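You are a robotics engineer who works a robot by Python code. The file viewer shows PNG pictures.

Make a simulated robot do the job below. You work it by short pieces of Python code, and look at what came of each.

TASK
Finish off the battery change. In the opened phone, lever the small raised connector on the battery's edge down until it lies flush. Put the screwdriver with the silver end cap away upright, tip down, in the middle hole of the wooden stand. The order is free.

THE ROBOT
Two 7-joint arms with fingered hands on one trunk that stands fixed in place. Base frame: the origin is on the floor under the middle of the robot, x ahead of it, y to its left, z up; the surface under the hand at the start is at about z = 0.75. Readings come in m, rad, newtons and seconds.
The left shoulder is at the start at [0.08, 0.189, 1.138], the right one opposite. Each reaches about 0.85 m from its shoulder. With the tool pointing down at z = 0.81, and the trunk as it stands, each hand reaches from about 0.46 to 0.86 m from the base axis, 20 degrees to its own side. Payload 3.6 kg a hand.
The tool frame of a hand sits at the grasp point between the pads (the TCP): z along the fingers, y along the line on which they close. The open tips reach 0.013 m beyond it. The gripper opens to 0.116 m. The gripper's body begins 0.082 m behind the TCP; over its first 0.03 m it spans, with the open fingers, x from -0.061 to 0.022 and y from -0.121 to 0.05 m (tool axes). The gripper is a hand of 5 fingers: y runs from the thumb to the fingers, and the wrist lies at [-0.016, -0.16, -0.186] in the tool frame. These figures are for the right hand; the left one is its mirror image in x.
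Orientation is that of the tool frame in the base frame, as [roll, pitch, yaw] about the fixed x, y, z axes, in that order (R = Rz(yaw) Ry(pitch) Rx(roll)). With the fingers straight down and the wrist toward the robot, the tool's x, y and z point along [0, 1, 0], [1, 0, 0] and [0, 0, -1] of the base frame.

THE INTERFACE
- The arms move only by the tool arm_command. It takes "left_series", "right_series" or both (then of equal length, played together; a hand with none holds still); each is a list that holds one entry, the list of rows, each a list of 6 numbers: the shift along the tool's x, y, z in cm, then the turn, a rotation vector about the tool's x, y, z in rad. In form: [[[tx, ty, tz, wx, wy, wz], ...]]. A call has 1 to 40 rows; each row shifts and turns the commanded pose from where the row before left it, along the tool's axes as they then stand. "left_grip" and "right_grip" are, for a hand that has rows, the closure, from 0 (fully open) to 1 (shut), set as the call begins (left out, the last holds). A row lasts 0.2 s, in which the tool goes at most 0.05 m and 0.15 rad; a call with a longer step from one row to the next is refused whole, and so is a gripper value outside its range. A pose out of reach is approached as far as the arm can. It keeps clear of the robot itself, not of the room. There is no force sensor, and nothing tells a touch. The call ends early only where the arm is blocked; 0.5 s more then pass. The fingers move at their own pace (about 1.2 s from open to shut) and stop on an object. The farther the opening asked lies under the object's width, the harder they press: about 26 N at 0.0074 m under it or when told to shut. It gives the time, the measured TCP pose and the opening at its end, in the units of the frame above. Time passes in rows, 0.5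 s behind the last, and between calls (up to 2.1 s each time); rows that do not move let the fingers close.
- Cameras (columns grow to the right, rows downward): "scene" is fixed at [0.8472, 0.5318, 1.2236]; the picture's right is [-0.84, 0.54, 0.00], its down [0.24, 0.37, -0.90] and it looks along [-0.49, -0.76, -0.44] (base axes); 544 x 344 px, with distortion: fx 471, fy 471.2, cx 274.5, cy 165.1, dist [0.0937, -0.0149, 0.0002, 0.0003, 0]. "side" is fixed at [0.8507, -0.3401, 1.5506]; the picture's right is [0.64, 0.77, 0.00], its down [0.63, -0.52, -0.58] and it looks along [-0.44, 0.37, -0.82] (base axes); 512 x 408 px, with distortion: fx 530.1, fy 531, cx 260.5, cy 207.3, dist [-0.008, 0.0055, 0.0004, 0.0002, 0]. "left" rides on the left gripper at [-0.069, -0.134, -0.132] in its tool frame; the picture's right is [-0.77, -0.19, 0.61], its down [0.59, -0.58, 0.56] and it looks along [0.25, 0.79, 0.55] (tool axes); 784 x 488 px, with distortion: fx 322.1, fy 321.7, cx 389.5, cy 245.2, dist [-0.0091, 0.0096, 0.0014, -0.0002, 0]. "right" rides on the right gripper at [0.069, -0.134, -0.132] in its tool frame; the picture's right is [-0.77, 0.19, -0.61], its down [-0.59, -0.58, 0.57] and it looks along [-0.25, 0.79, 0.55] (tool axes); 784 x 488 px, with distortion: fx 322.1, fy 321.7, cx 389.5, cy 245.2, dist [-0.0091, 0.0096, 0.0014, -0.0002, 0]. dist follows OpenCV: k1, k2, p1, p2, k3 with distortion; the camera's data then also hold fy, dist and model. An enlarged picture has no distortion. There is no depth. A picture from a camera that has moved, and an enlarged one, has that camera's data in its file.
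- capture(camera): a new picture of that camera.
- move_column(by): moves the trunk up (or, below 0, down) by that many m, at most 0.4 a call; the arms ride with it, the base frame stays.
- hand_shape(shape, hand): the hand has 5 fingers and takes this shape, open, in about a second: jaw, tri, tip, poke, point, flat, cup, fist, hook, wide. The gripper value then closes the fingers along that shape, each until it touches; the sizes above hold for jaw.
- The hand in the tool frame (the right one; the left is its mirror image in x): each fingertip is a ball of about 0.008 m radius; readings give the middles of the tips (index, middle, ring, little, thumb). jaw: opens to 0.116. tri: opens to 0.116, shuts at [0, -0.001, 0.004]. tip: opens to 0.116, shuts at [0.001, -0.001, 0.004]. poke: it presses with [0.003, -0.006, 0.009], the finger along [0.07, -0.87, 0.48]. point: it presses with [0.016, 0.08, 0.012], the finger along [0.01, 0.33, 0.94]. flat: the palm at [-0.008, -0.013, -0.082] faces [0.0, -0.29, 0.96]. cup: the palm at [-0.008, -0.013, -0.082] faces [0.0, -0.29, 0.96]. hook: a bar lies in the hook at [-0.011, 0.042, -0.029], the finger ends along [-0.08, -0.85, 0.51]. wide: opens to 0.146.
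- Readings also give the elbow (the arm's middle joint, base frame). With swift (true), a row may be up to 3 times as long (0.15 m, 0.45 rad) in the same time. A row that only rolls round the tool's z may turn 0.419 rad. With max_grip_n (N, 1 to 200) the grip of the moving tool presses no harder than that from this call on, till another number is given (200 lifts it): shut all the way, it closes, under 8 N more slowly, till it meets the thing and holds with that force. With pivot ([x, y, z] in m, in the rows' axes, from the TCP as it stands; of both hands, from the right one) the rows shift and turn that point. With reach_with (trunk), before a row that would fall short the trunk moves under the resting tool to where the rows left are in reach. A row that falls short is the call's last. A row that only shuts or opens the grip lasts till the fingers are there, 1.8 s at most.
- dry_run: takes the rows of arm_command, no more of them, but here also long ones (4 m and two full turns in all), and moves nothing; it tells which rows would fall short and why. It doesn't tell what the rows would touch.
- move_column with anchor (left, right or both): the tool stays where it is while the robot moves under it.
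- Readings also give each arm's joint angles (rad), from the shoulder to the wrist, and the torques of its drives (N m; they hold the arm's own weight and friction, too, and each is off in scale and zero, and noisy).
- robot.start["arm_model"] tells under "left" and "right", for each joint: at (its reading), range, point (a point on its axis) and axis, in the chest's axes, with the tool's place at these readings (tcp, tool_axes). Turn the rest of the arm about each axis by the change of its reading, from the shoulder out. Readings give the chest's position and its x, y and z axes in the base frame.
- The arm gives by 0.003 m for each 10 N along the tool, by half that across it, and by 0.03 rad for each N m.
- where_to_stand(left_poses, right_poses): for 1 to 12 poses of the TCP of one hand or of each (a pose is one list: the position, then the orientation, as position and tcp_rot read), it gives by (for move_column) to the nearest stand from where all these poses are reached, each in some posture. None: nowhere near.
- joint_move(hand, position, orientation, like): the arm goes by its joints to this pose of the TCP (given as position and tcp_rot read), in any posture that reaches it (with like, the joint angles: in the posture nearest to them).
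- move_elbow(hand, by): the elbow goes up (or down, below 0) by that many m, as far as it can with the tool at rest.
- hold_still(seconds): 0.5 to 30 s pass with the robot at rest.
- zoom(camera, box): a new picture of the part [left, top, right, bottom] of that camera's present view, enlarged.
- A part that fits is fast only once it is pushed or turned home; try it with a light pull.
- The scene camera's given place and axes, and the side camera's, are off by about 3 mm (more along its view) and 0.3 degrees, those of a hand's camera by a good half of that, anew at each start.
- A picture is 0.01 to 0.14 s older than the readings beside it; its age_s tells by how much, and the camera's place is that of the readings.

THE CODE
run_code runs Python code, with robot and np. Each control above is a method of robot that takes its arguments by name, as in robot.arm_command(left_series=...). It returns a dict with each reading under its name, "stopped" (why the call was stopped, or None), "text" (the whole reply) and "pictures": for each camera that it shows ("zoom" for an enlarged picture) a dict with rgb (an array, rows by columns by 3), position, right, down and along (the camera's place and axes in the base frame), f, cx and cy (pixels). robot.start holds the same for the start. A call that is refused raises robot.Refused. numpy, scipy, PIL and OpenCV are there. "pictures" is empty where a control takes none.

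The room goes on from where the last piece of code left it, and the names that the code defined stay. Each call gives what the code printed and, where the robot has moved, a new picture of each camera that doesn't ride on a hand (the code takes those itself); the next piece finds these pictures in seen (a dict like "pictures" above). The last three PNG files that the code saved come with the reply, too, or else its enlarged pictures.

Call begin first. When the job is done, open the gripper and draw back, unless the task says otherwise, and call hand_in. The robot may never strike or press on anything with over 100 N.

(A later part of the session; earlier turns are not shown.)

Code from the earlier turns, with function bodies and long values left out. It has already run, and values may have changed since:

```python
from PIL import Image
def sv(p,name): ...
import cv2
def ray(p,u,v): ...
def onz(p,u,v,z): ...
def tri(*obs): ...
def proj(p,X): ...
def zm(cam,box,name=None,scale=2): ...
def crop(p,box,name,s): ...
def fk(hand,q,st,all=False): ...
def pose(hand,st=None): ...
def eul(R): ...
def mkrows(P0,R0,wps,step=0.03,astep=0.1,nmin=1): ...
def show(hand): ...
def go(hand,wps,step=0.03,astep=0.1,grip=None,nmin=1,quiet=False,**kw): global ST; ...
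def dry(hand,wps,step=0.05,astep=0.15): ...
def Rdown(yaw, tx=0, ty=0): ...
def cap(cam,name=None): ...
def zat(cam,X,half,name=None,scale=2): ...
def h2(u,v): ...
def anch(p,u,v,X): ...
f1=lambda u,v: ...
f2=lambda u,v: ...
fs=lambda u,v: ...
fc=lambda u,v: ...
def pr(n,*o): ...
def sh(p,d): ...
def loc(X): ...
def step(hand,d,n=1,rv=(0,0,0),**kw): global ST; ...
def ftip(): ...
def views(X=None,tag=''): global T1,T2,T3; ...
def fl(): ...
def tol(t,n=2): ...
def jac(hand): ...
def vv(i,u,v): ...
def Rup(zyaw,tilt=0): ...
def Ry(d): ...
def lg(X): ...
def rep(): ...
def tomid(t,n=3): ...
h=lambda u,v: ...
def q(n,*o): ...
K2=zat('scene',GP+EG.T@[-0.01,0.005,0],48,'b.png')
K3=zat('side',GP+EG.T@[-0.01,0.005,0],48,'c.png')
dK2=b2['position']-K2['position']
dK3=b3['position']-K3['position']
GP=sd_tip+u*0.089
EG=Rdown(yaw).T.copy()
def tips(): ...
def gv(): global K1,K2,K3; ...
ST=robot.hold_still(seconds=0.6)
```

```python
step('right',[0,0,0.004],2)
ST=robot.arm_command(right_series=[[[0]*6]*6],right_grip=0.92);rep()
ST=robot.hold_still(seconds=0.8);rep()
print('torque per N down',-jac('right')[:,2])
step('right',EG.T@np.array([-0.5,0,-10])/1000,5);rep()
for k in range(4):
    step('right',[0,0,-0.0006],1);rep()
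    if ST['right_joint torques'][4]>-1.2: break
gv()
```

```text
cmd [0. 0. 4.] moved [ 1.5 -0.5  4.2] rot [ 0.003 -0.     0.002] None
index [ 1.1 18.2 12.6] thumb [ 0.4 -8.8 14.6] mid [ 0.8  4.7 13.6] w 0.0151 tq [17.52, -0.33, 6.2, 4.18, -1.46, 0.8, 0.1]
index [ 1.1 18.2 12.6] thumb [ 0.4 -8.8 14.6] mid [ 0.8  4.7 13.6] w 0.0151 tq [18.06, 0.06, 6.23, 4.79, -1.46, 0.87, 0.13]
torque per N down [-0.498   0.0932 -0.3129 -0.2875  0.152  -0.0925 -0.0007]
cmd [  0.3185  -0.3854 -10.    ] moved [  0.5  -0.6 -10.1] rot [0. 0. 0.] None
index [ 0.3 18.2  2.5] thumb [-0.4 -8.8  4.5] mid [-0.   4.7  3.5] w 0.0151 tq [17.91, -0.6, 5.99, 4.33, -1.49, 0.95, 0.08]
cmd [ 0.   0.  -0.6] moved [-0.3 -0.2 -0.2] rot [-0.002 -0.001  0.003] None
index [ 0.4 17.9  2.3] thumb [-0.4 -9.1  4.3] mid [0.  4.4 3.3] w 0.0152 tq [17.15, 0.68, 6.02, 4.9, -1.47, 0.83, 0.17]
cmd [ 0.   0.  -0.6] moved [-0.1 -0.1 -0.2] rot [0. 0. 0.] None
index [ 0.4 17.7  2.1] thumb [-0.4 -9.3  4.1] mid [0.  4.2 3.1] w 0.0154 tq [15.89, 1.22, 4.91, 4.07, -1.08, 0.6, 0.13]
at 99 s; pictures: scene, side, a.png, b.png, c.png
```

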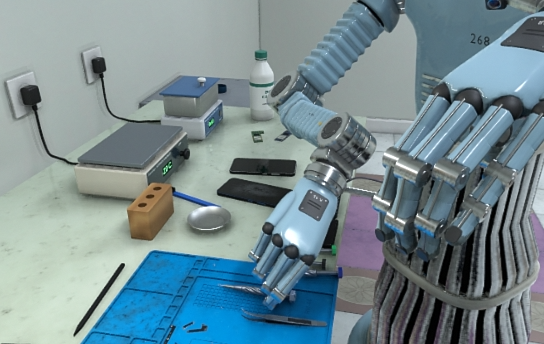

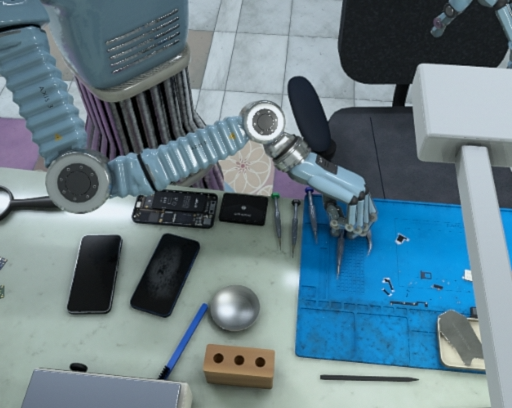

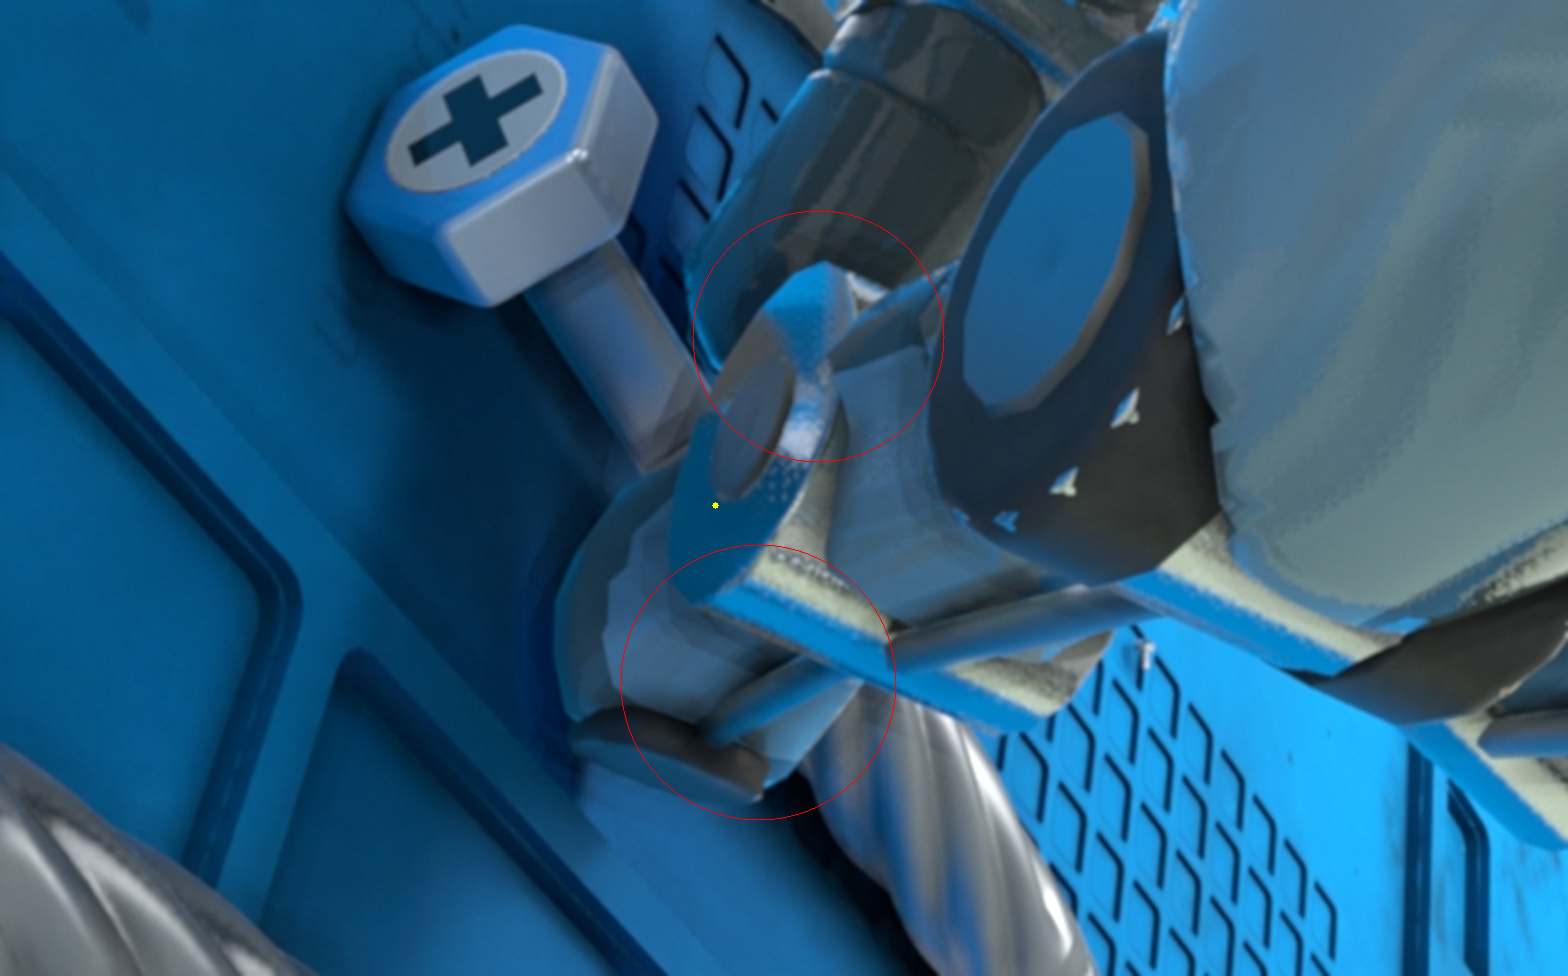

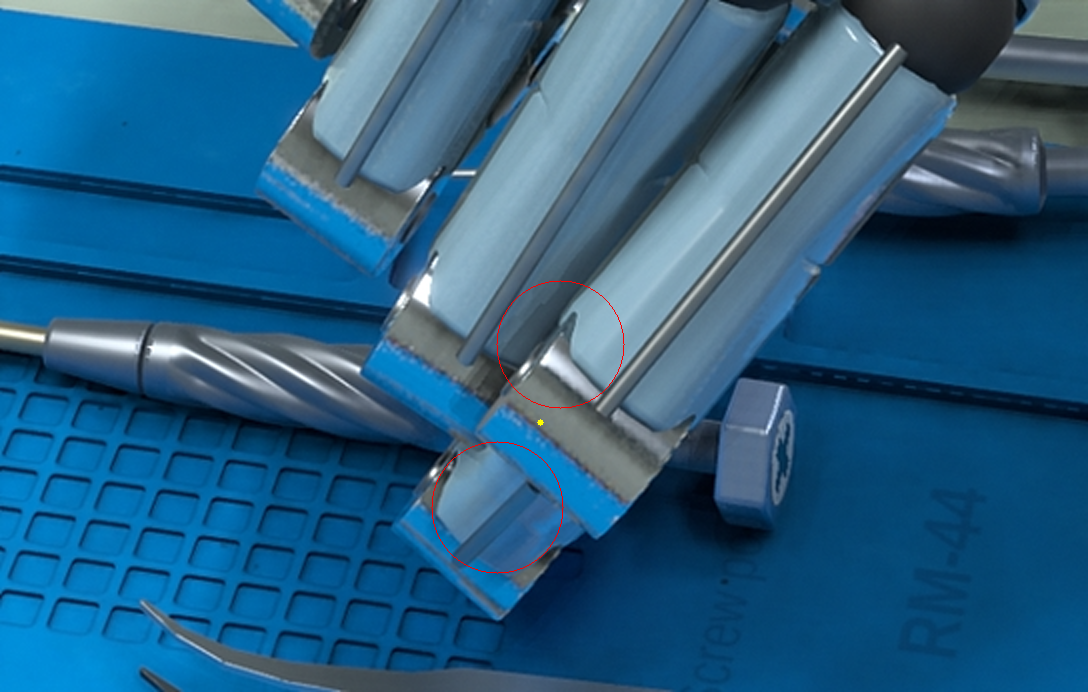

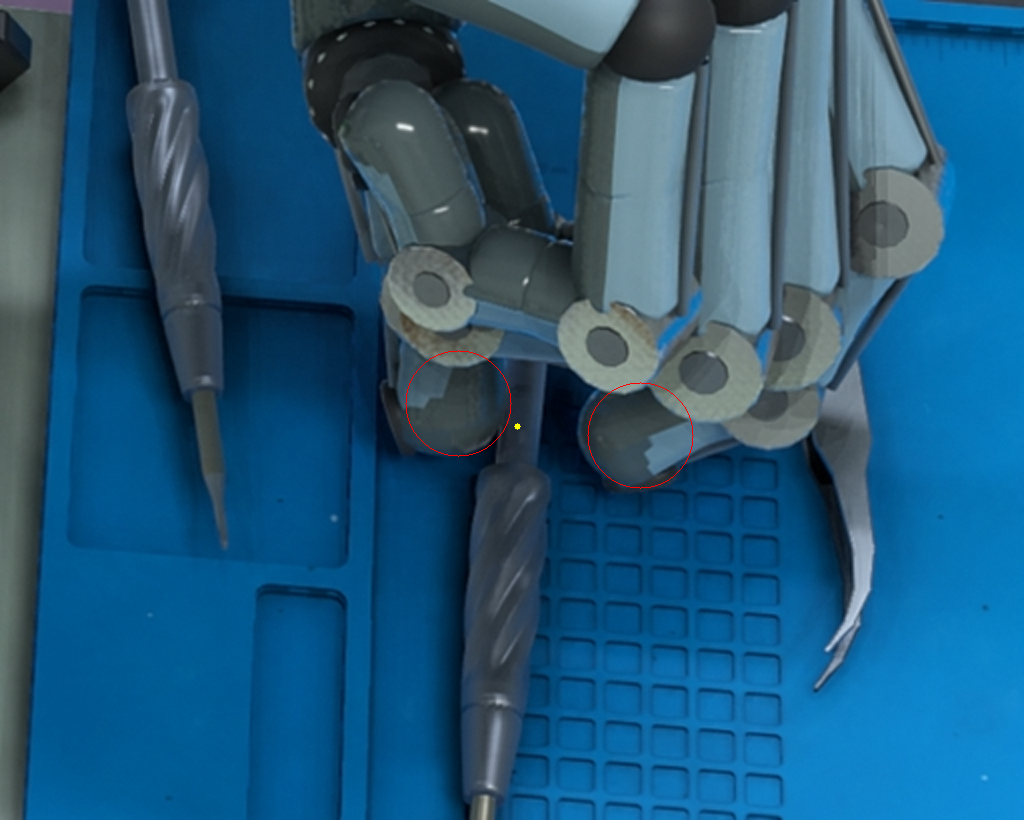

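```python
step('right',EG.T@np.array([0,-1.5,0.5])/1000,2);rep()
for k in range(3):
    ST=robot.arm_command(right_series=[[[0]*6]*3],right_grip=1.0,max_grip_n=3);rep();print(ST['right_fingertips'][0],ST['right_fingertips'][4])
Ka=zat('side',GP+[0,0,0.005],43);Kb=zat('right',GP+[0,0,0.005],75)
step('right',[0,0,0.006],3);rep()
ST=robot.hold_still(seconds=0.6);rep()
gv()
im=Image.new('RGB',(512+784,488));im.paste(Image.fromarray(Ka['rgb']),(0,0));im.paste(Image.fromarray(Kb['rgb']),(512,0));im.save('a.png')
```

```text
cmd [-1.1562 -0.9556  0.5   ] moved [-1.6 -0.4 -0.2] rot [0. 0. 0.] None
index [2.6 7.9 2.8] thumb [ 2.2 -9.9  4.4] mid [ 2.4 -1.   3.6] w 0.0047 tq [15.53, 0.49, 5.08, 4.02, -1.08, 0.3, 0.14]
index [1.1 9.1 2.5] thumb [  1.3 -11.    3.8] mid [ 1.2 -1.   3.1] w 0.0047 tq [15.67, 0.59, 5.18, 4.01, -0.97, 0.38, 0.08]
[0.0013, 0.0062, 0.0047] [0.001, -0.0139, 0.0034]
index [1.1 9.1 2.5] thumb [  1.3 -11.    3.8] mid [ 1.2 -1.   3.1] w 0.0047 tq [15.75, 0.78, 5.61, 3.75, -0.96, 0.4, 0.09]
[0.0013, 0.0062, 0.0047] [0.001, -0.0139, 0.0034]
index [1.  9.  2.5] thumb [  1.3 -11.1   3.7] mid [ 1.1 -1.   3.1] w 0.0047 tq [15.83, 0.65, 4.98, 3.87, -0.99, 0.37, 0.09]
[0.0013, 0.0062, 0.0047] [0.001, -0.0139, 0.0034]
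cmd [0. 0. 6.] moved [ 0.3 -0.5  4.6] rot [0. 0. 0.] None
index [1.  8.2 6.7] thumb [ -0.  -12.2   6.7] mid [ 0.5 -2.   6.7] w 0.0077 tq [18.15, 0.01, 6.11, 4.25, -1.43, 0.95, 0.09]
index [1.1 8.5 6.7] thumb [  0.9 -11.4   6.8] mid [ 1.  -1.5  6.8] w 0.0 tq [17.6, -0.5, 5.79, 4.25, -1.46, 0.81, 0.09]
at 104 s; pictures: scene, side, b.png, c.png, a.png
```

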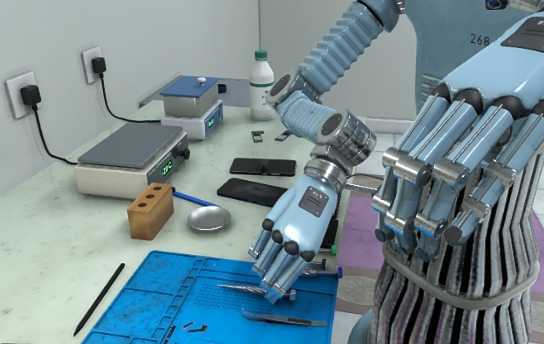

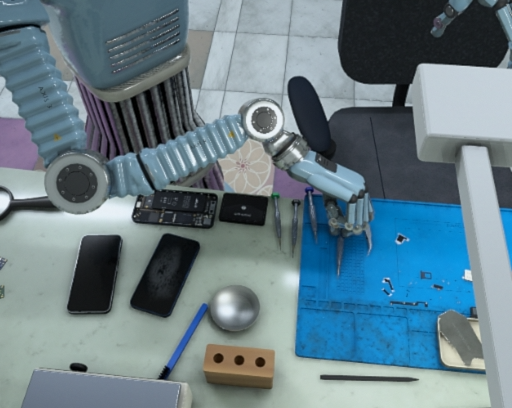

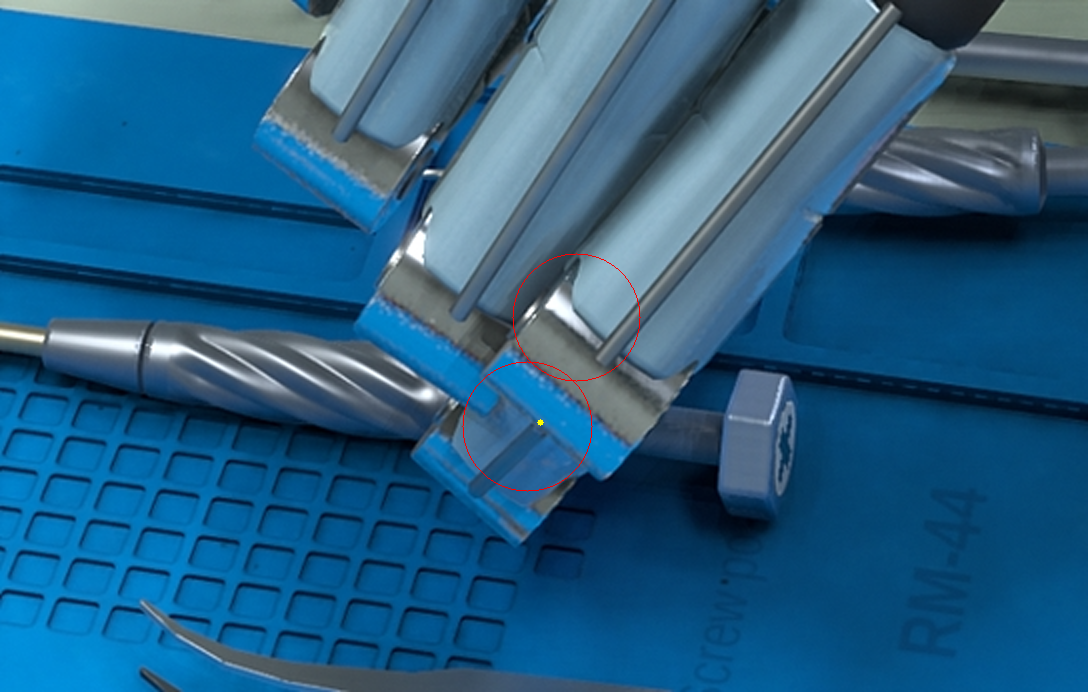

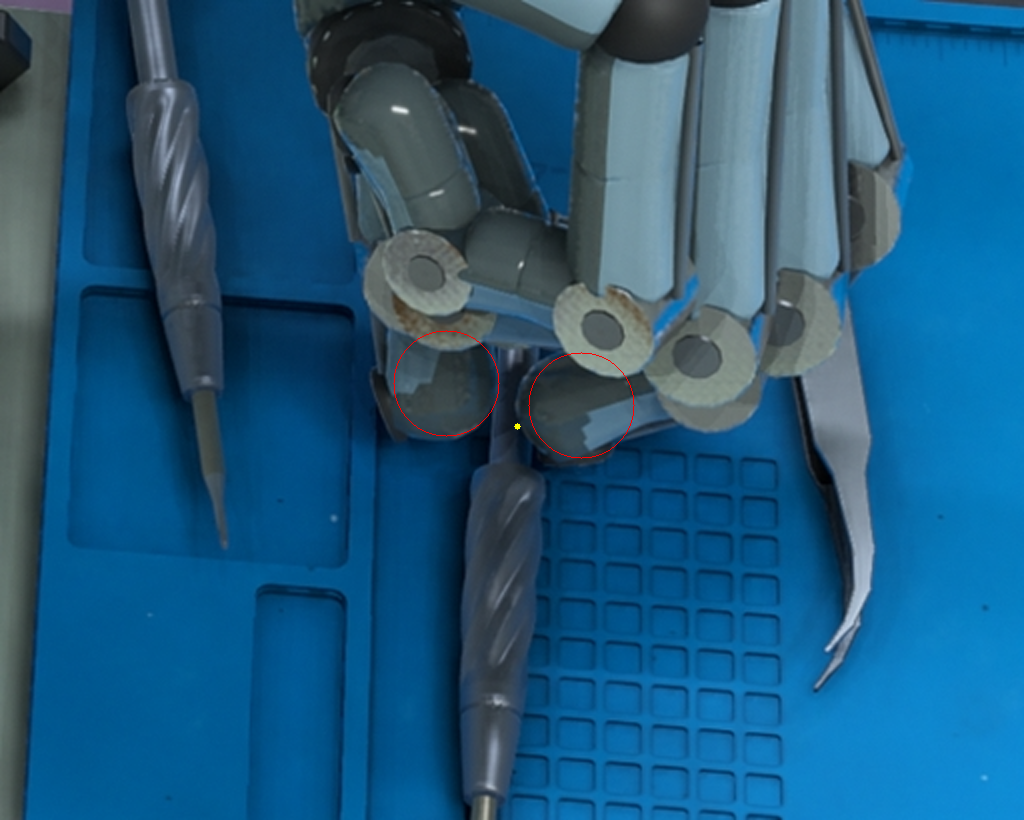

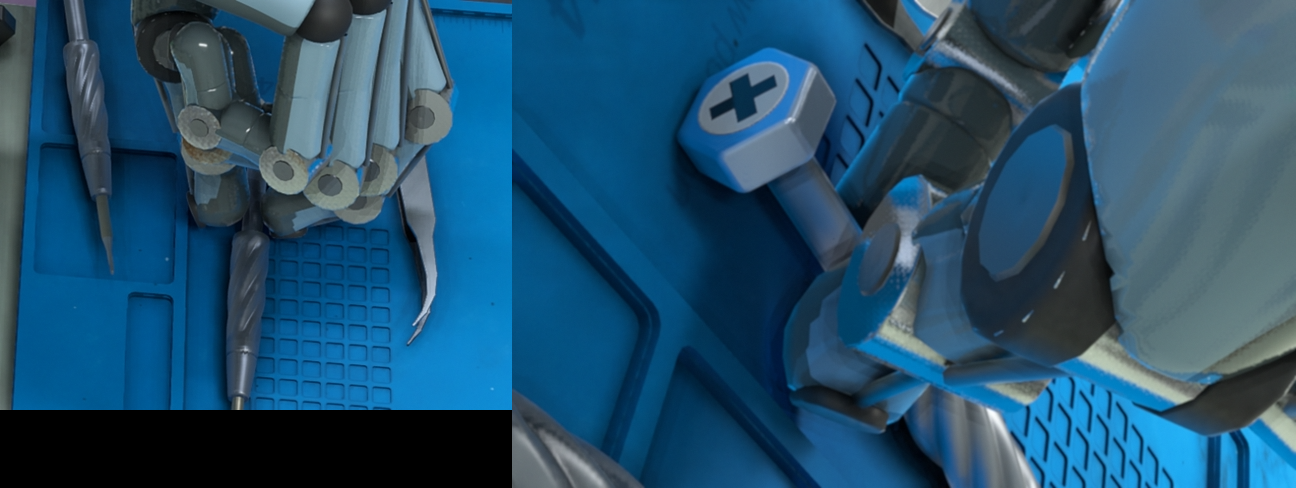

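```python
# visual tracking of the back of the hand in the two fixed cameras
BOXC=[225,205,315,262];BOXS=[305,160,391,229]
def snap():
    return zm('scene',BOXC),zm('side',BOXS)
REF=snap()
Image.fromarray(REF[0]['rgb']).resize((1088,692)).save('a.png');Image.fromarray(REF[1]['rgb']).resize((1024,820)).save('b.png')
P,R=pose('right');PREF=P.copy()
M=P+R@[-0.005,0.012,-0.095];print(proj(REF[0],M)*2,proj(REF[1],M)*2)
k2=sh(K2,dK2);k3=sh(K3,dK3)
bs=q('bit start',(k2,*h(45,340)),(k3,*h(483,796)))
rg=q('ring',(k2,*h(147,356)),(k3,*h(491,712)))
print(lg(onz(k3,*h(508,478),GP[2]-0.0005)),lg(onz(k2,*h(786,441),GP[2]+0.0012)),lg(onz(k3,*h(372,540),GP[2]-0.004)))
```

```text
[869.7594 492.5038] [651.3666 320.8041]
bit start [-62.4   2.   -1.7] [0.0004, 0.0004]
ring [-49.1   1.7  -0.9] [0.0005, 0.0005]
[-9.  -0.4 -0.5] [29.  -4.3  1.2] [-21.3 -18.7  -4. ]
at 104 s; pictures: a.png, b.png
```

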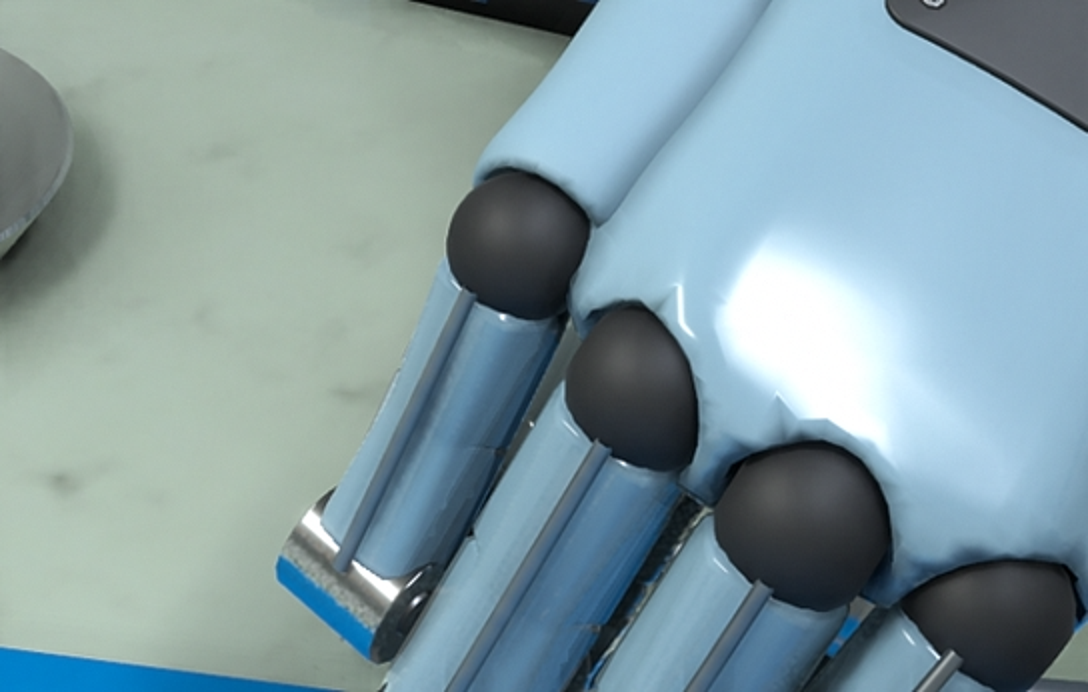

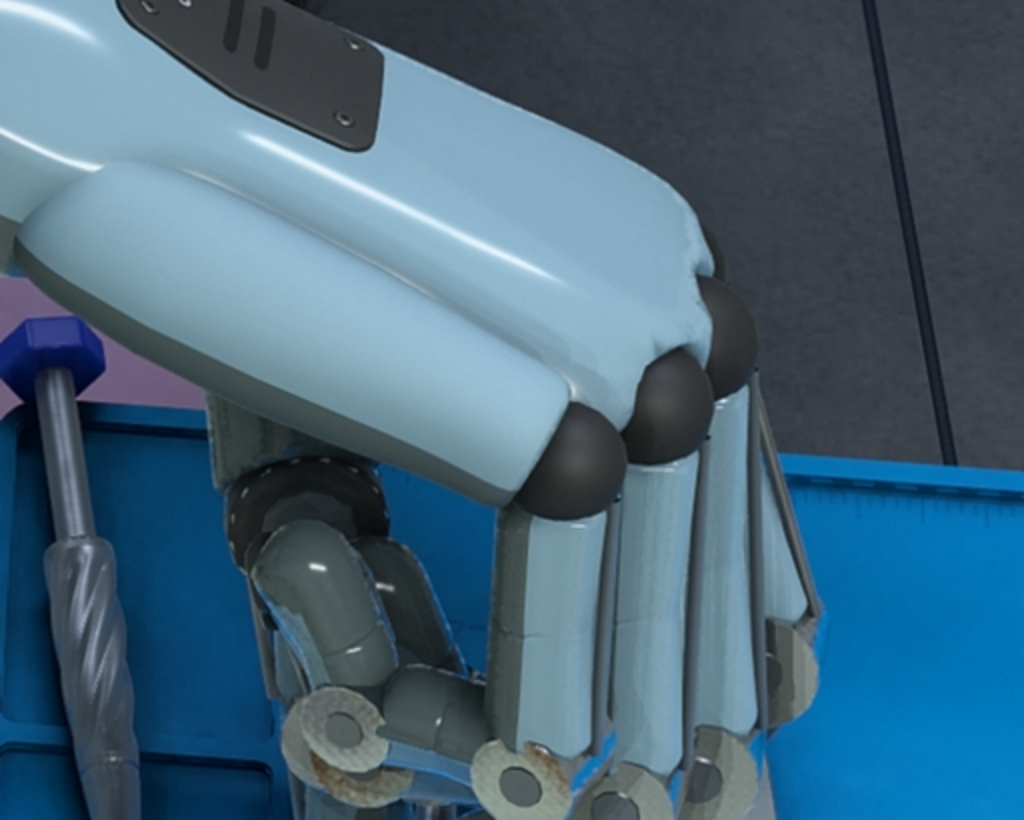

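```python
TC=(300,140,450,250);TS=(275,160,365,225)
def match(ref,cur,b):
    g=lambda p:cv2.GaussianBlur(cv2.cvtColor(p['rgb'],cv2.COLOR_RGB2GRAY).astype(np.float32),(0,0),1)
    t=g(ref)[b[1]:b[3],b[0]:b[2]];m=cv2.matchTemplate(g(cur),t,cv2.TM_CCOEFF_NORMED)
    _,mx,_,(x,y)=cv2.minMaxLoc(m)
    def sub(a,b_,c): return 0.5*(a-c)/(a-2*b_+c)
    dx=sub(m[y,x-1],m[y,x],m[y,x+1]) if 0<x<m.shape[1]-1 else 0
    dy=sub(m[y-1,x],m[y,x],m[y+1,x]) if 0<y<m.shape[0]-1 else 0
    return x+dx-b[0],y+dy-b[1],mx
def track():
    c=snap();a=match(REF[0],c[0],TC);b=match(REF[1],c[1],TS)
    X0,_=tri((REF[0],316,192),(REF[1],332,205));X1,e=tri((c[0],316+a[0],192+a[1]),(c[1],332+b[0],205+b[1]))
    d=EG@(X1-X0)*1000;print('   tracked',d.round(2),'scores',round(a[2],3),round(b[2],3),e,'reading',(EG@(pose('right')[0]-PREF)*1000).round(1));return d
ST=robot.arm_command(right_series=[[[0]*6]*6],right_grip=0.94);rep();track()
step('right',EG.T@np.array([0,1,-3.2])/1000,3);rep();track()
step('right',EG.T@np.array([0,7.5,0])/1000,5);rep();track()
gv()
```

```text
index [ 0.2 15.5  7.5] thumb [ 2.1 -9.2  8.6] mid [1.2 3.1 8.1] w 0.0094 tq [17.86, 0.21, 5.67, 4.42, -1.49, 0.86, 0.16]
   tracked [ 0.02 -0.02 -0.09] scores 1.0 0.999 [0.0012, 0.0012] reading [ 0.1 -0.1 -0.1]
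cmd [ 0.7708  0.637  -3.2   ] moved [-0.2 -0.2 -1.2] rot [-0.001  0.001 -0.001] None
index [ 0.2 15.2  6.3] thumb [ 2.1 -9.5  7.5] mid [1.2 2.8 6.9] w 0.0094 tq [16.99, -0.73, 5.89, 4.37, -1.39, 0.83, 0.1]
   tracked [ 0.65  1.06 -2.34] scores 0.999 0.999 [0.0012, 0.0012] reading [ 0.  -0.4 -1.3]
cmd [5.7812 4.7778 0.    ] moved [ 6.4  5.7 -0.5] rot [ 0.001 -0.001  0.001] None
index [ 0.5 23.8  5.8] thumb [ 2.1 -2.   5.8] mid [ 1.3 10.9  5.8] w 0.0097 tq [17.94, -0.45, 5.59, 4.7, -1.39, 0.76, 0.08]
   tracked [ 1.1   8.84 -2.45] scores 0.999 0.996 [0.0011, 0.0011] reading [ 0.4  8.2 -1.8]
at 108 s; pictures: scene, side, a.png, b.png, c.png
```

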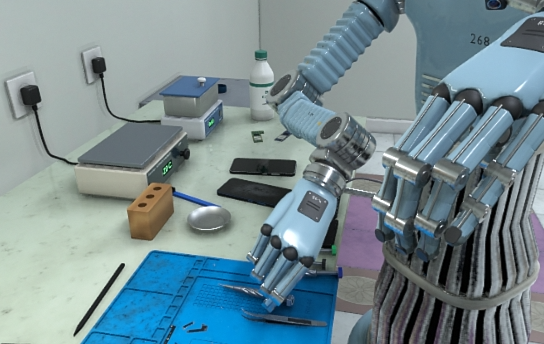

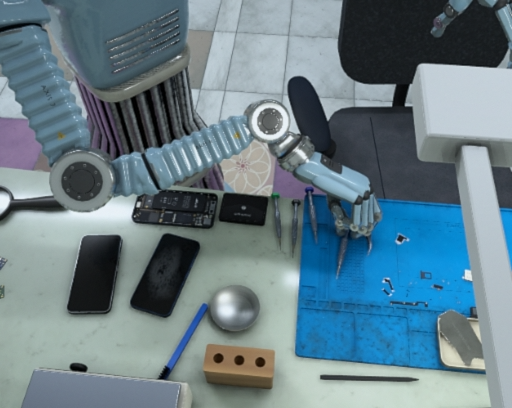

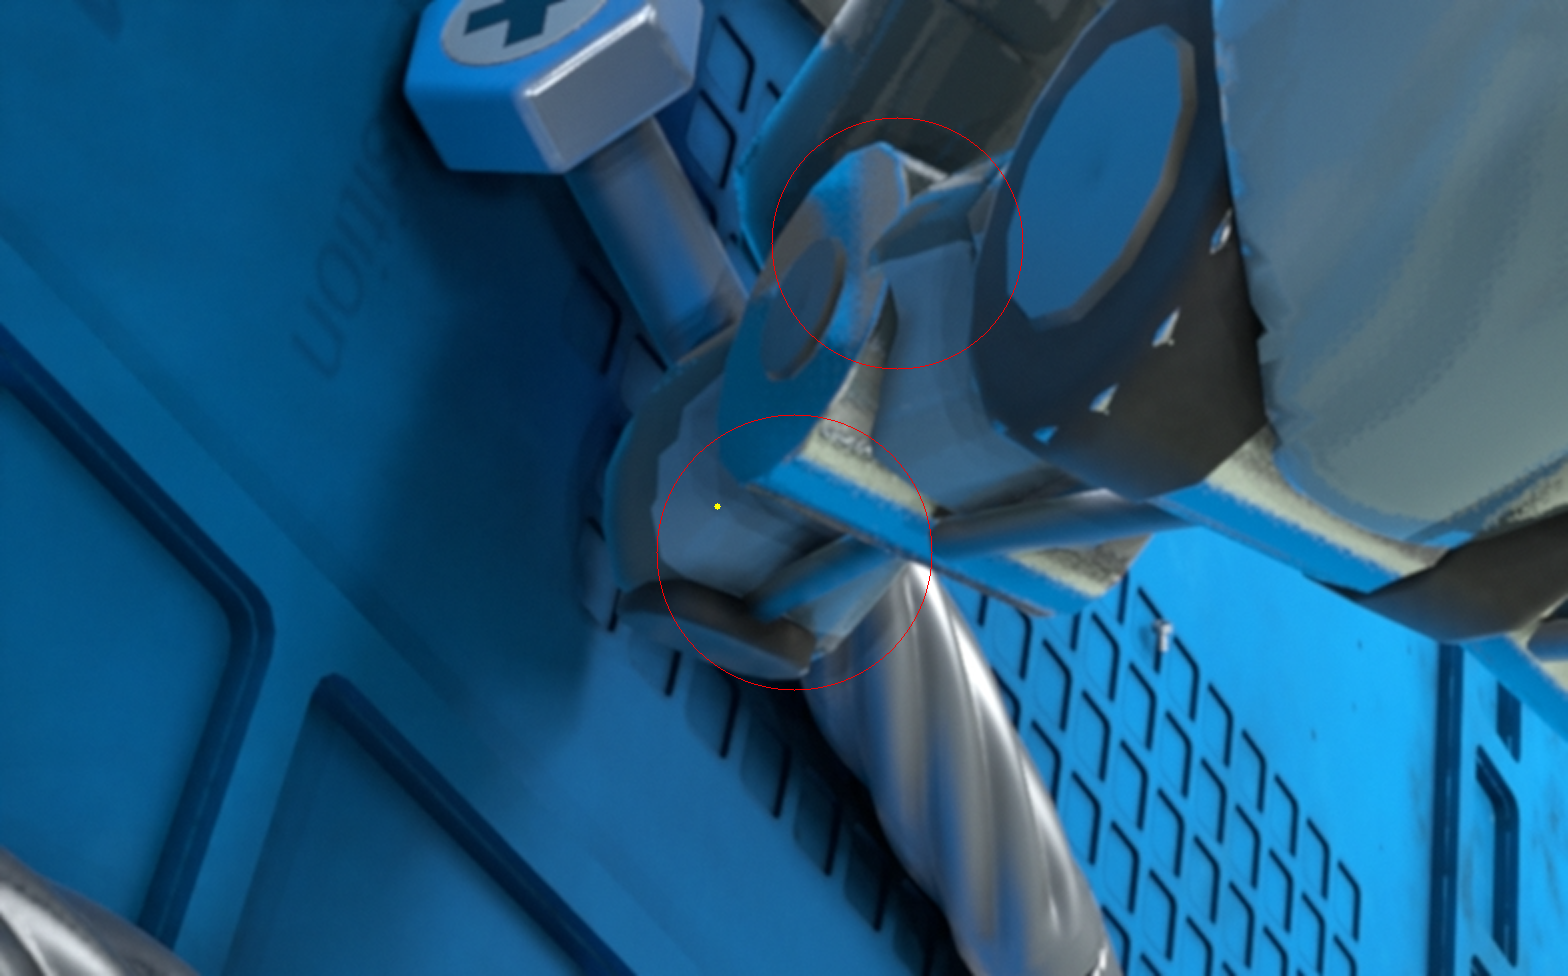

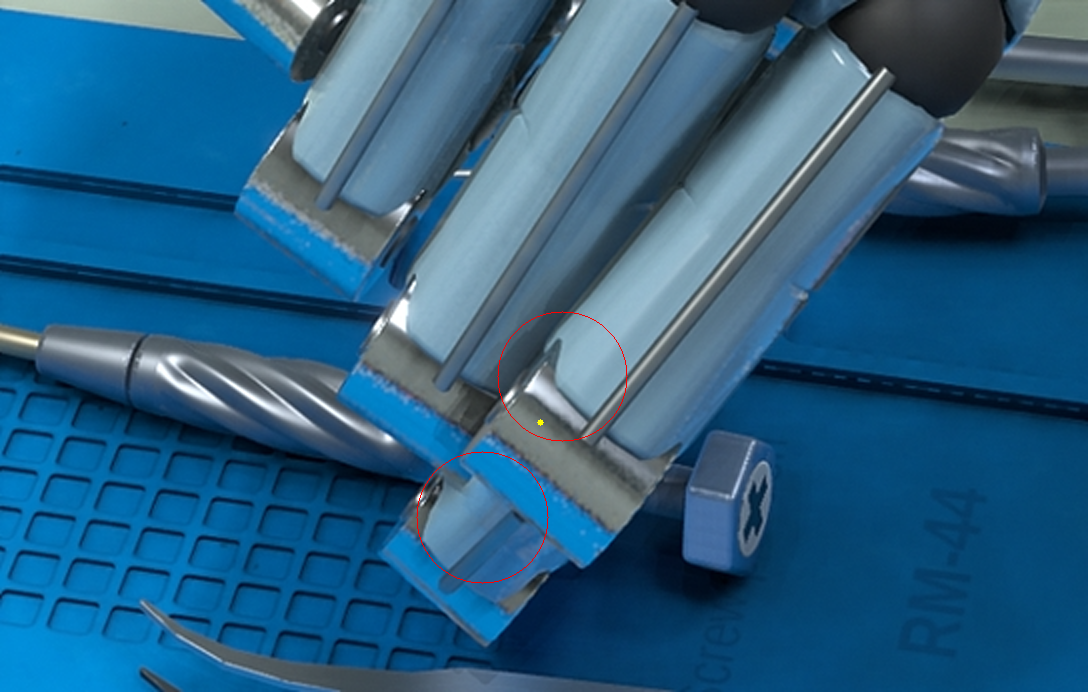

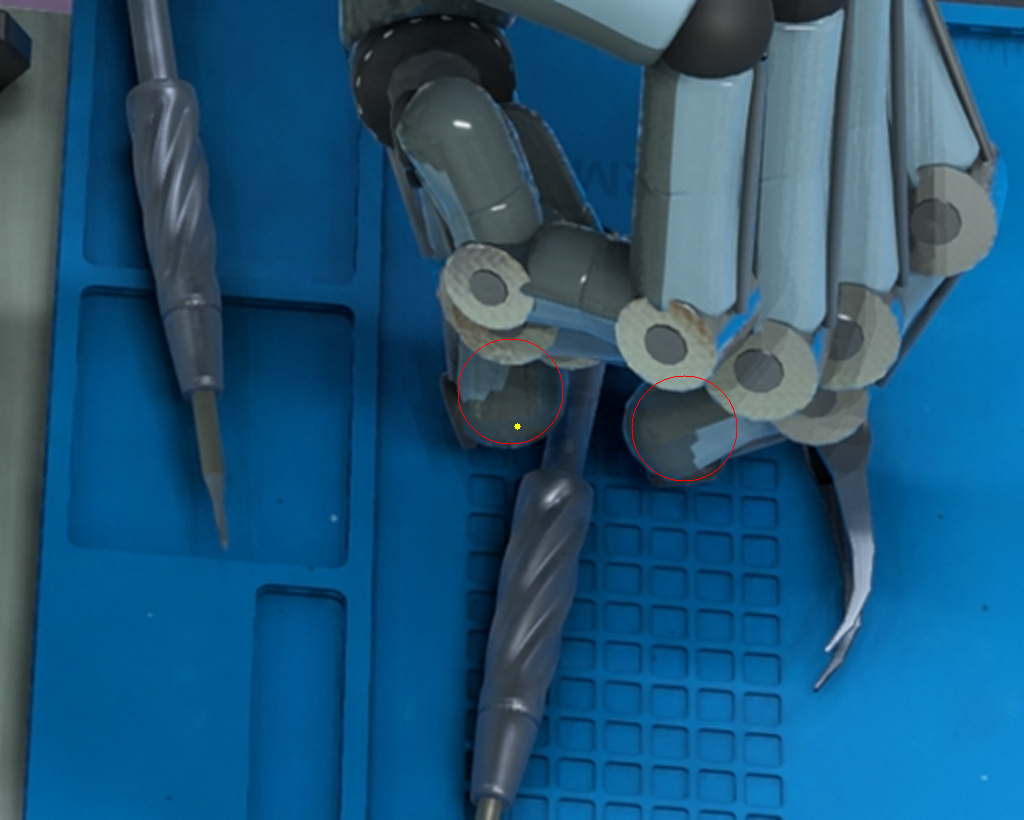

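```python
k2=sh(K2,dK2);k3=sh(K3,dK3)
bs=q('bit start',(k2,*h(38,347)),(k3,*h(490,797)))
rg=q('ring',(k2,*h(135,367)),(k3,*h(510,716)))
he=onz(k3,*h(557,487),GP[2]-0.0005);print('he',lg(he))
hp=he+(rg-he)/np.linalg.norm(rg-he)*0.0085;print('pinch point',lg(hp))
midnow=onz(k3,*h(590,412),GP[2]+0.0042);print('mid now',lg(midnow))
d_now=np.array([1.1,8.84,-2.45])
tgt=d_now+lg(hp)-lg(midnow);tgt[2]=-4.5;print('target tracked',tgt)
step('right',[0,0,0.012],3)
ST=robot.arm_command(right_series=[[[0]*6]*4],right_grip=0.87);rep()
step('right',EG.T@np.array([tgt[0]-d_now[0],tgt[1]-d_now[1],0])/1000,4);rep();d=track()
step('right',EG.T@np.array([tgt[0]-d[0],tgt[1]-d[1],-1.5-d[2]])/1000,5);rep();d=track()
gv()
```

```text
bit start [-62.6   3.1  -1.7] [0.0007, 0.0007]
ring [-49.5   4.4  -0.5] [0.0006, 0.0006]
he [-9.2  6.8 -0.5]
pinch point [-17.7   6.3  -0.5]
mid now [ 1.6 10.   4.2]
target tracked [-18.2    5.14  -4.5 ]
cmd [ 0.  0. 12.] moved [ 1.5 -0.9  9.2] rot [-0.001  0.001 -0.001] None
index [-1.9 27.4 15. ] thumb [-1.4 -4.1 15.5] mid [-1.6 11.6 15.2] w 0.0136 tq [18.06, 0.01, 6.23, 4.19, -1.46, 0.87, 0.15]
cmd [  9.4428 -17.2341   0.    ] moved [  7.1 -17.5   1.9] rot [-0.     0.002 -0.001] None
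index [-20.   21.7  16.9] thumb [-19.3  -9.8  17.4] mid [-19.7   5.9  17.1] w 0.0136 tq [18.29, 1.05, 6.24, 4.27, -1.46, 0.95, 0.09]
   tracked [-18.7    4.57   7.96] scores 0.993 0.996 [0.0012, 0.0012] reading [-19.2   3.2   9.5]
cmd [ 0.1183  0.7441 -9.4612] moved [  0.3   0.5 -10.2] rot [ 0.001 -0.001 -0.001] None
index [-19.8  22.2   6.7] thumb [-19.1  -9.3   7.2] mid [-19.5   6.5   6.9] w 0.0136 tq [18.07, 1.37, 6.08, 4.5, -1.58, 0.97, 0.13]
   tracked [-18.78   4.89  -0.63] scores 0.995 0.996 [0.0012, 0.0012] reading [-19.    3.8  -0.7]
at 113 s; pictures: scene, side, a.png, b.png, c.png
```

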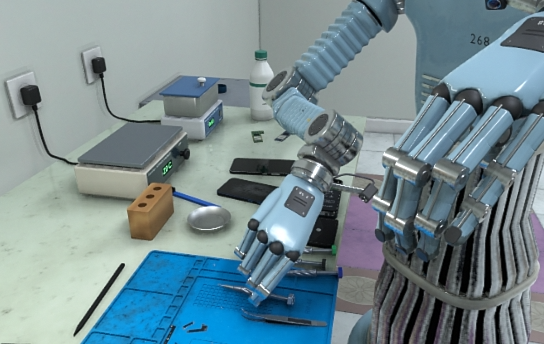

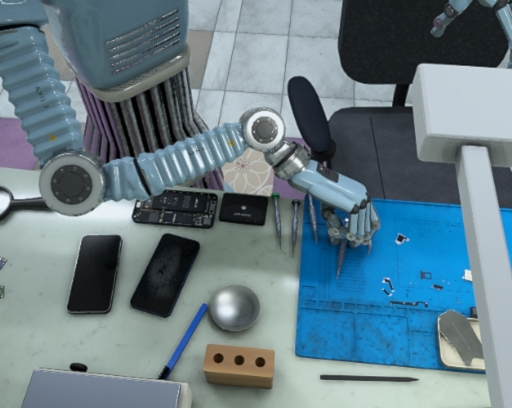

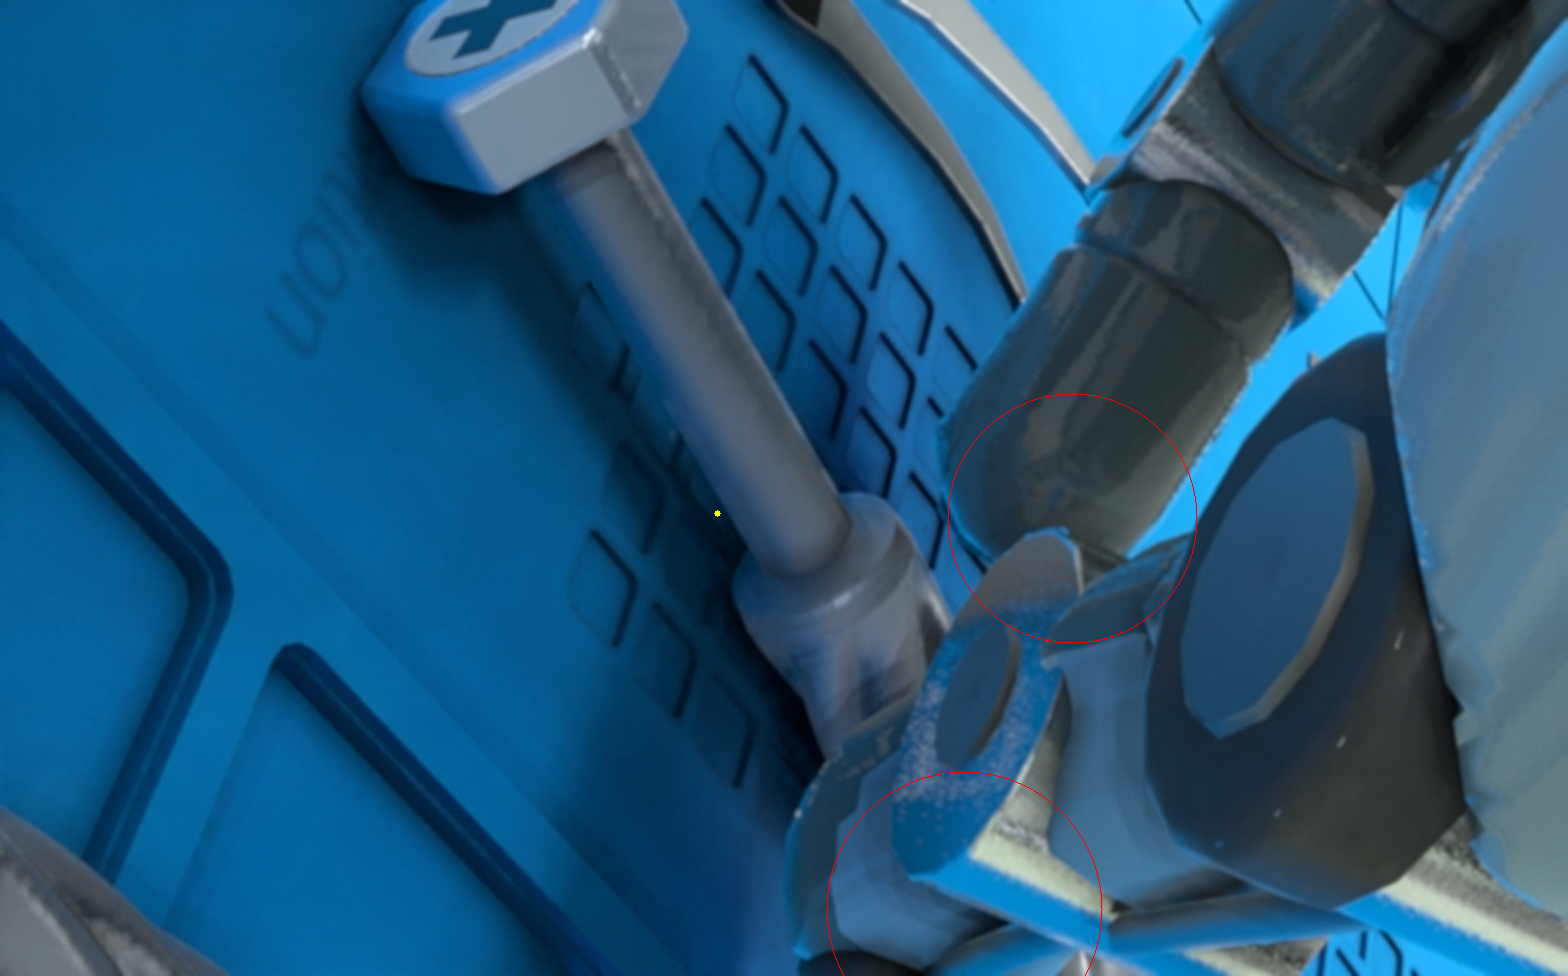

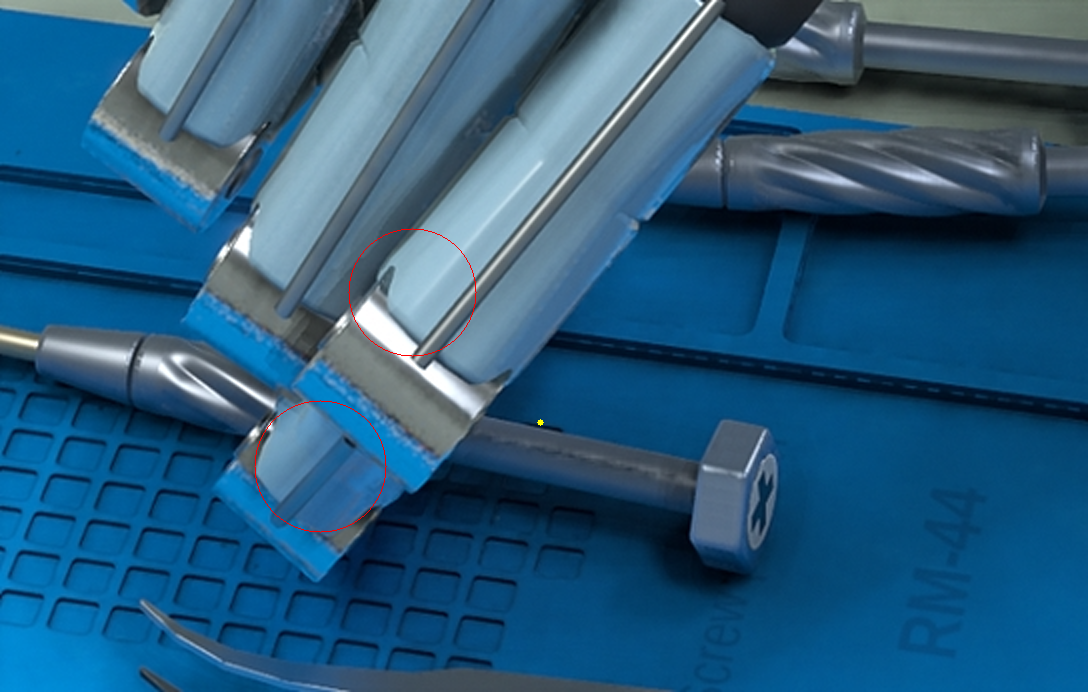

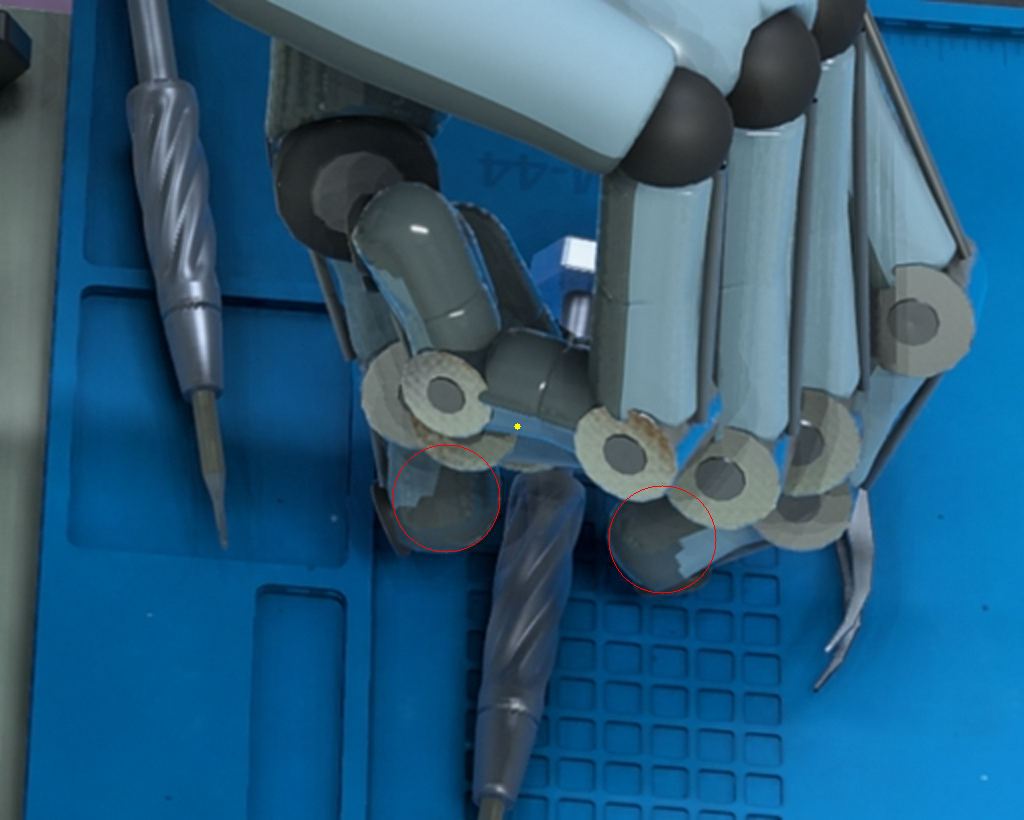

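```python
step('right',EG.T@np.array([0,-0.5,-2.5])/1000,3);rep();d=track()
for k in range(4):
    if d[2]<-4.2 or ST['right_joint torques'][4]>-1.25: break
    step('right',[0,0,max(-1.2,-4.5-d[2])/1000],2);rep();d=track()
gv()
```

```text
cmd [-0.3854 -0.3185 -2.5   ] moved [ 0.8 -0.3 -2.1] rot [-0.    -0.001 -0.002] None
index [-20.6  22.7   4.6] thumb [-19.9  -8.8   5.1] mid [-20.2   6.9   4.8] w 0.0136 tq [17.39, -0.18, 6.04, 4.47, -1.56, 0.9, 0.12]
   tracked [-18.82   4.21  -4.24] scores 0.995 0.994 [0.0012, 0.0012] reading [-19.7   4.2  -2.8]
at 114 s; pictures: scene, side, a.png, b.png, c.png
```

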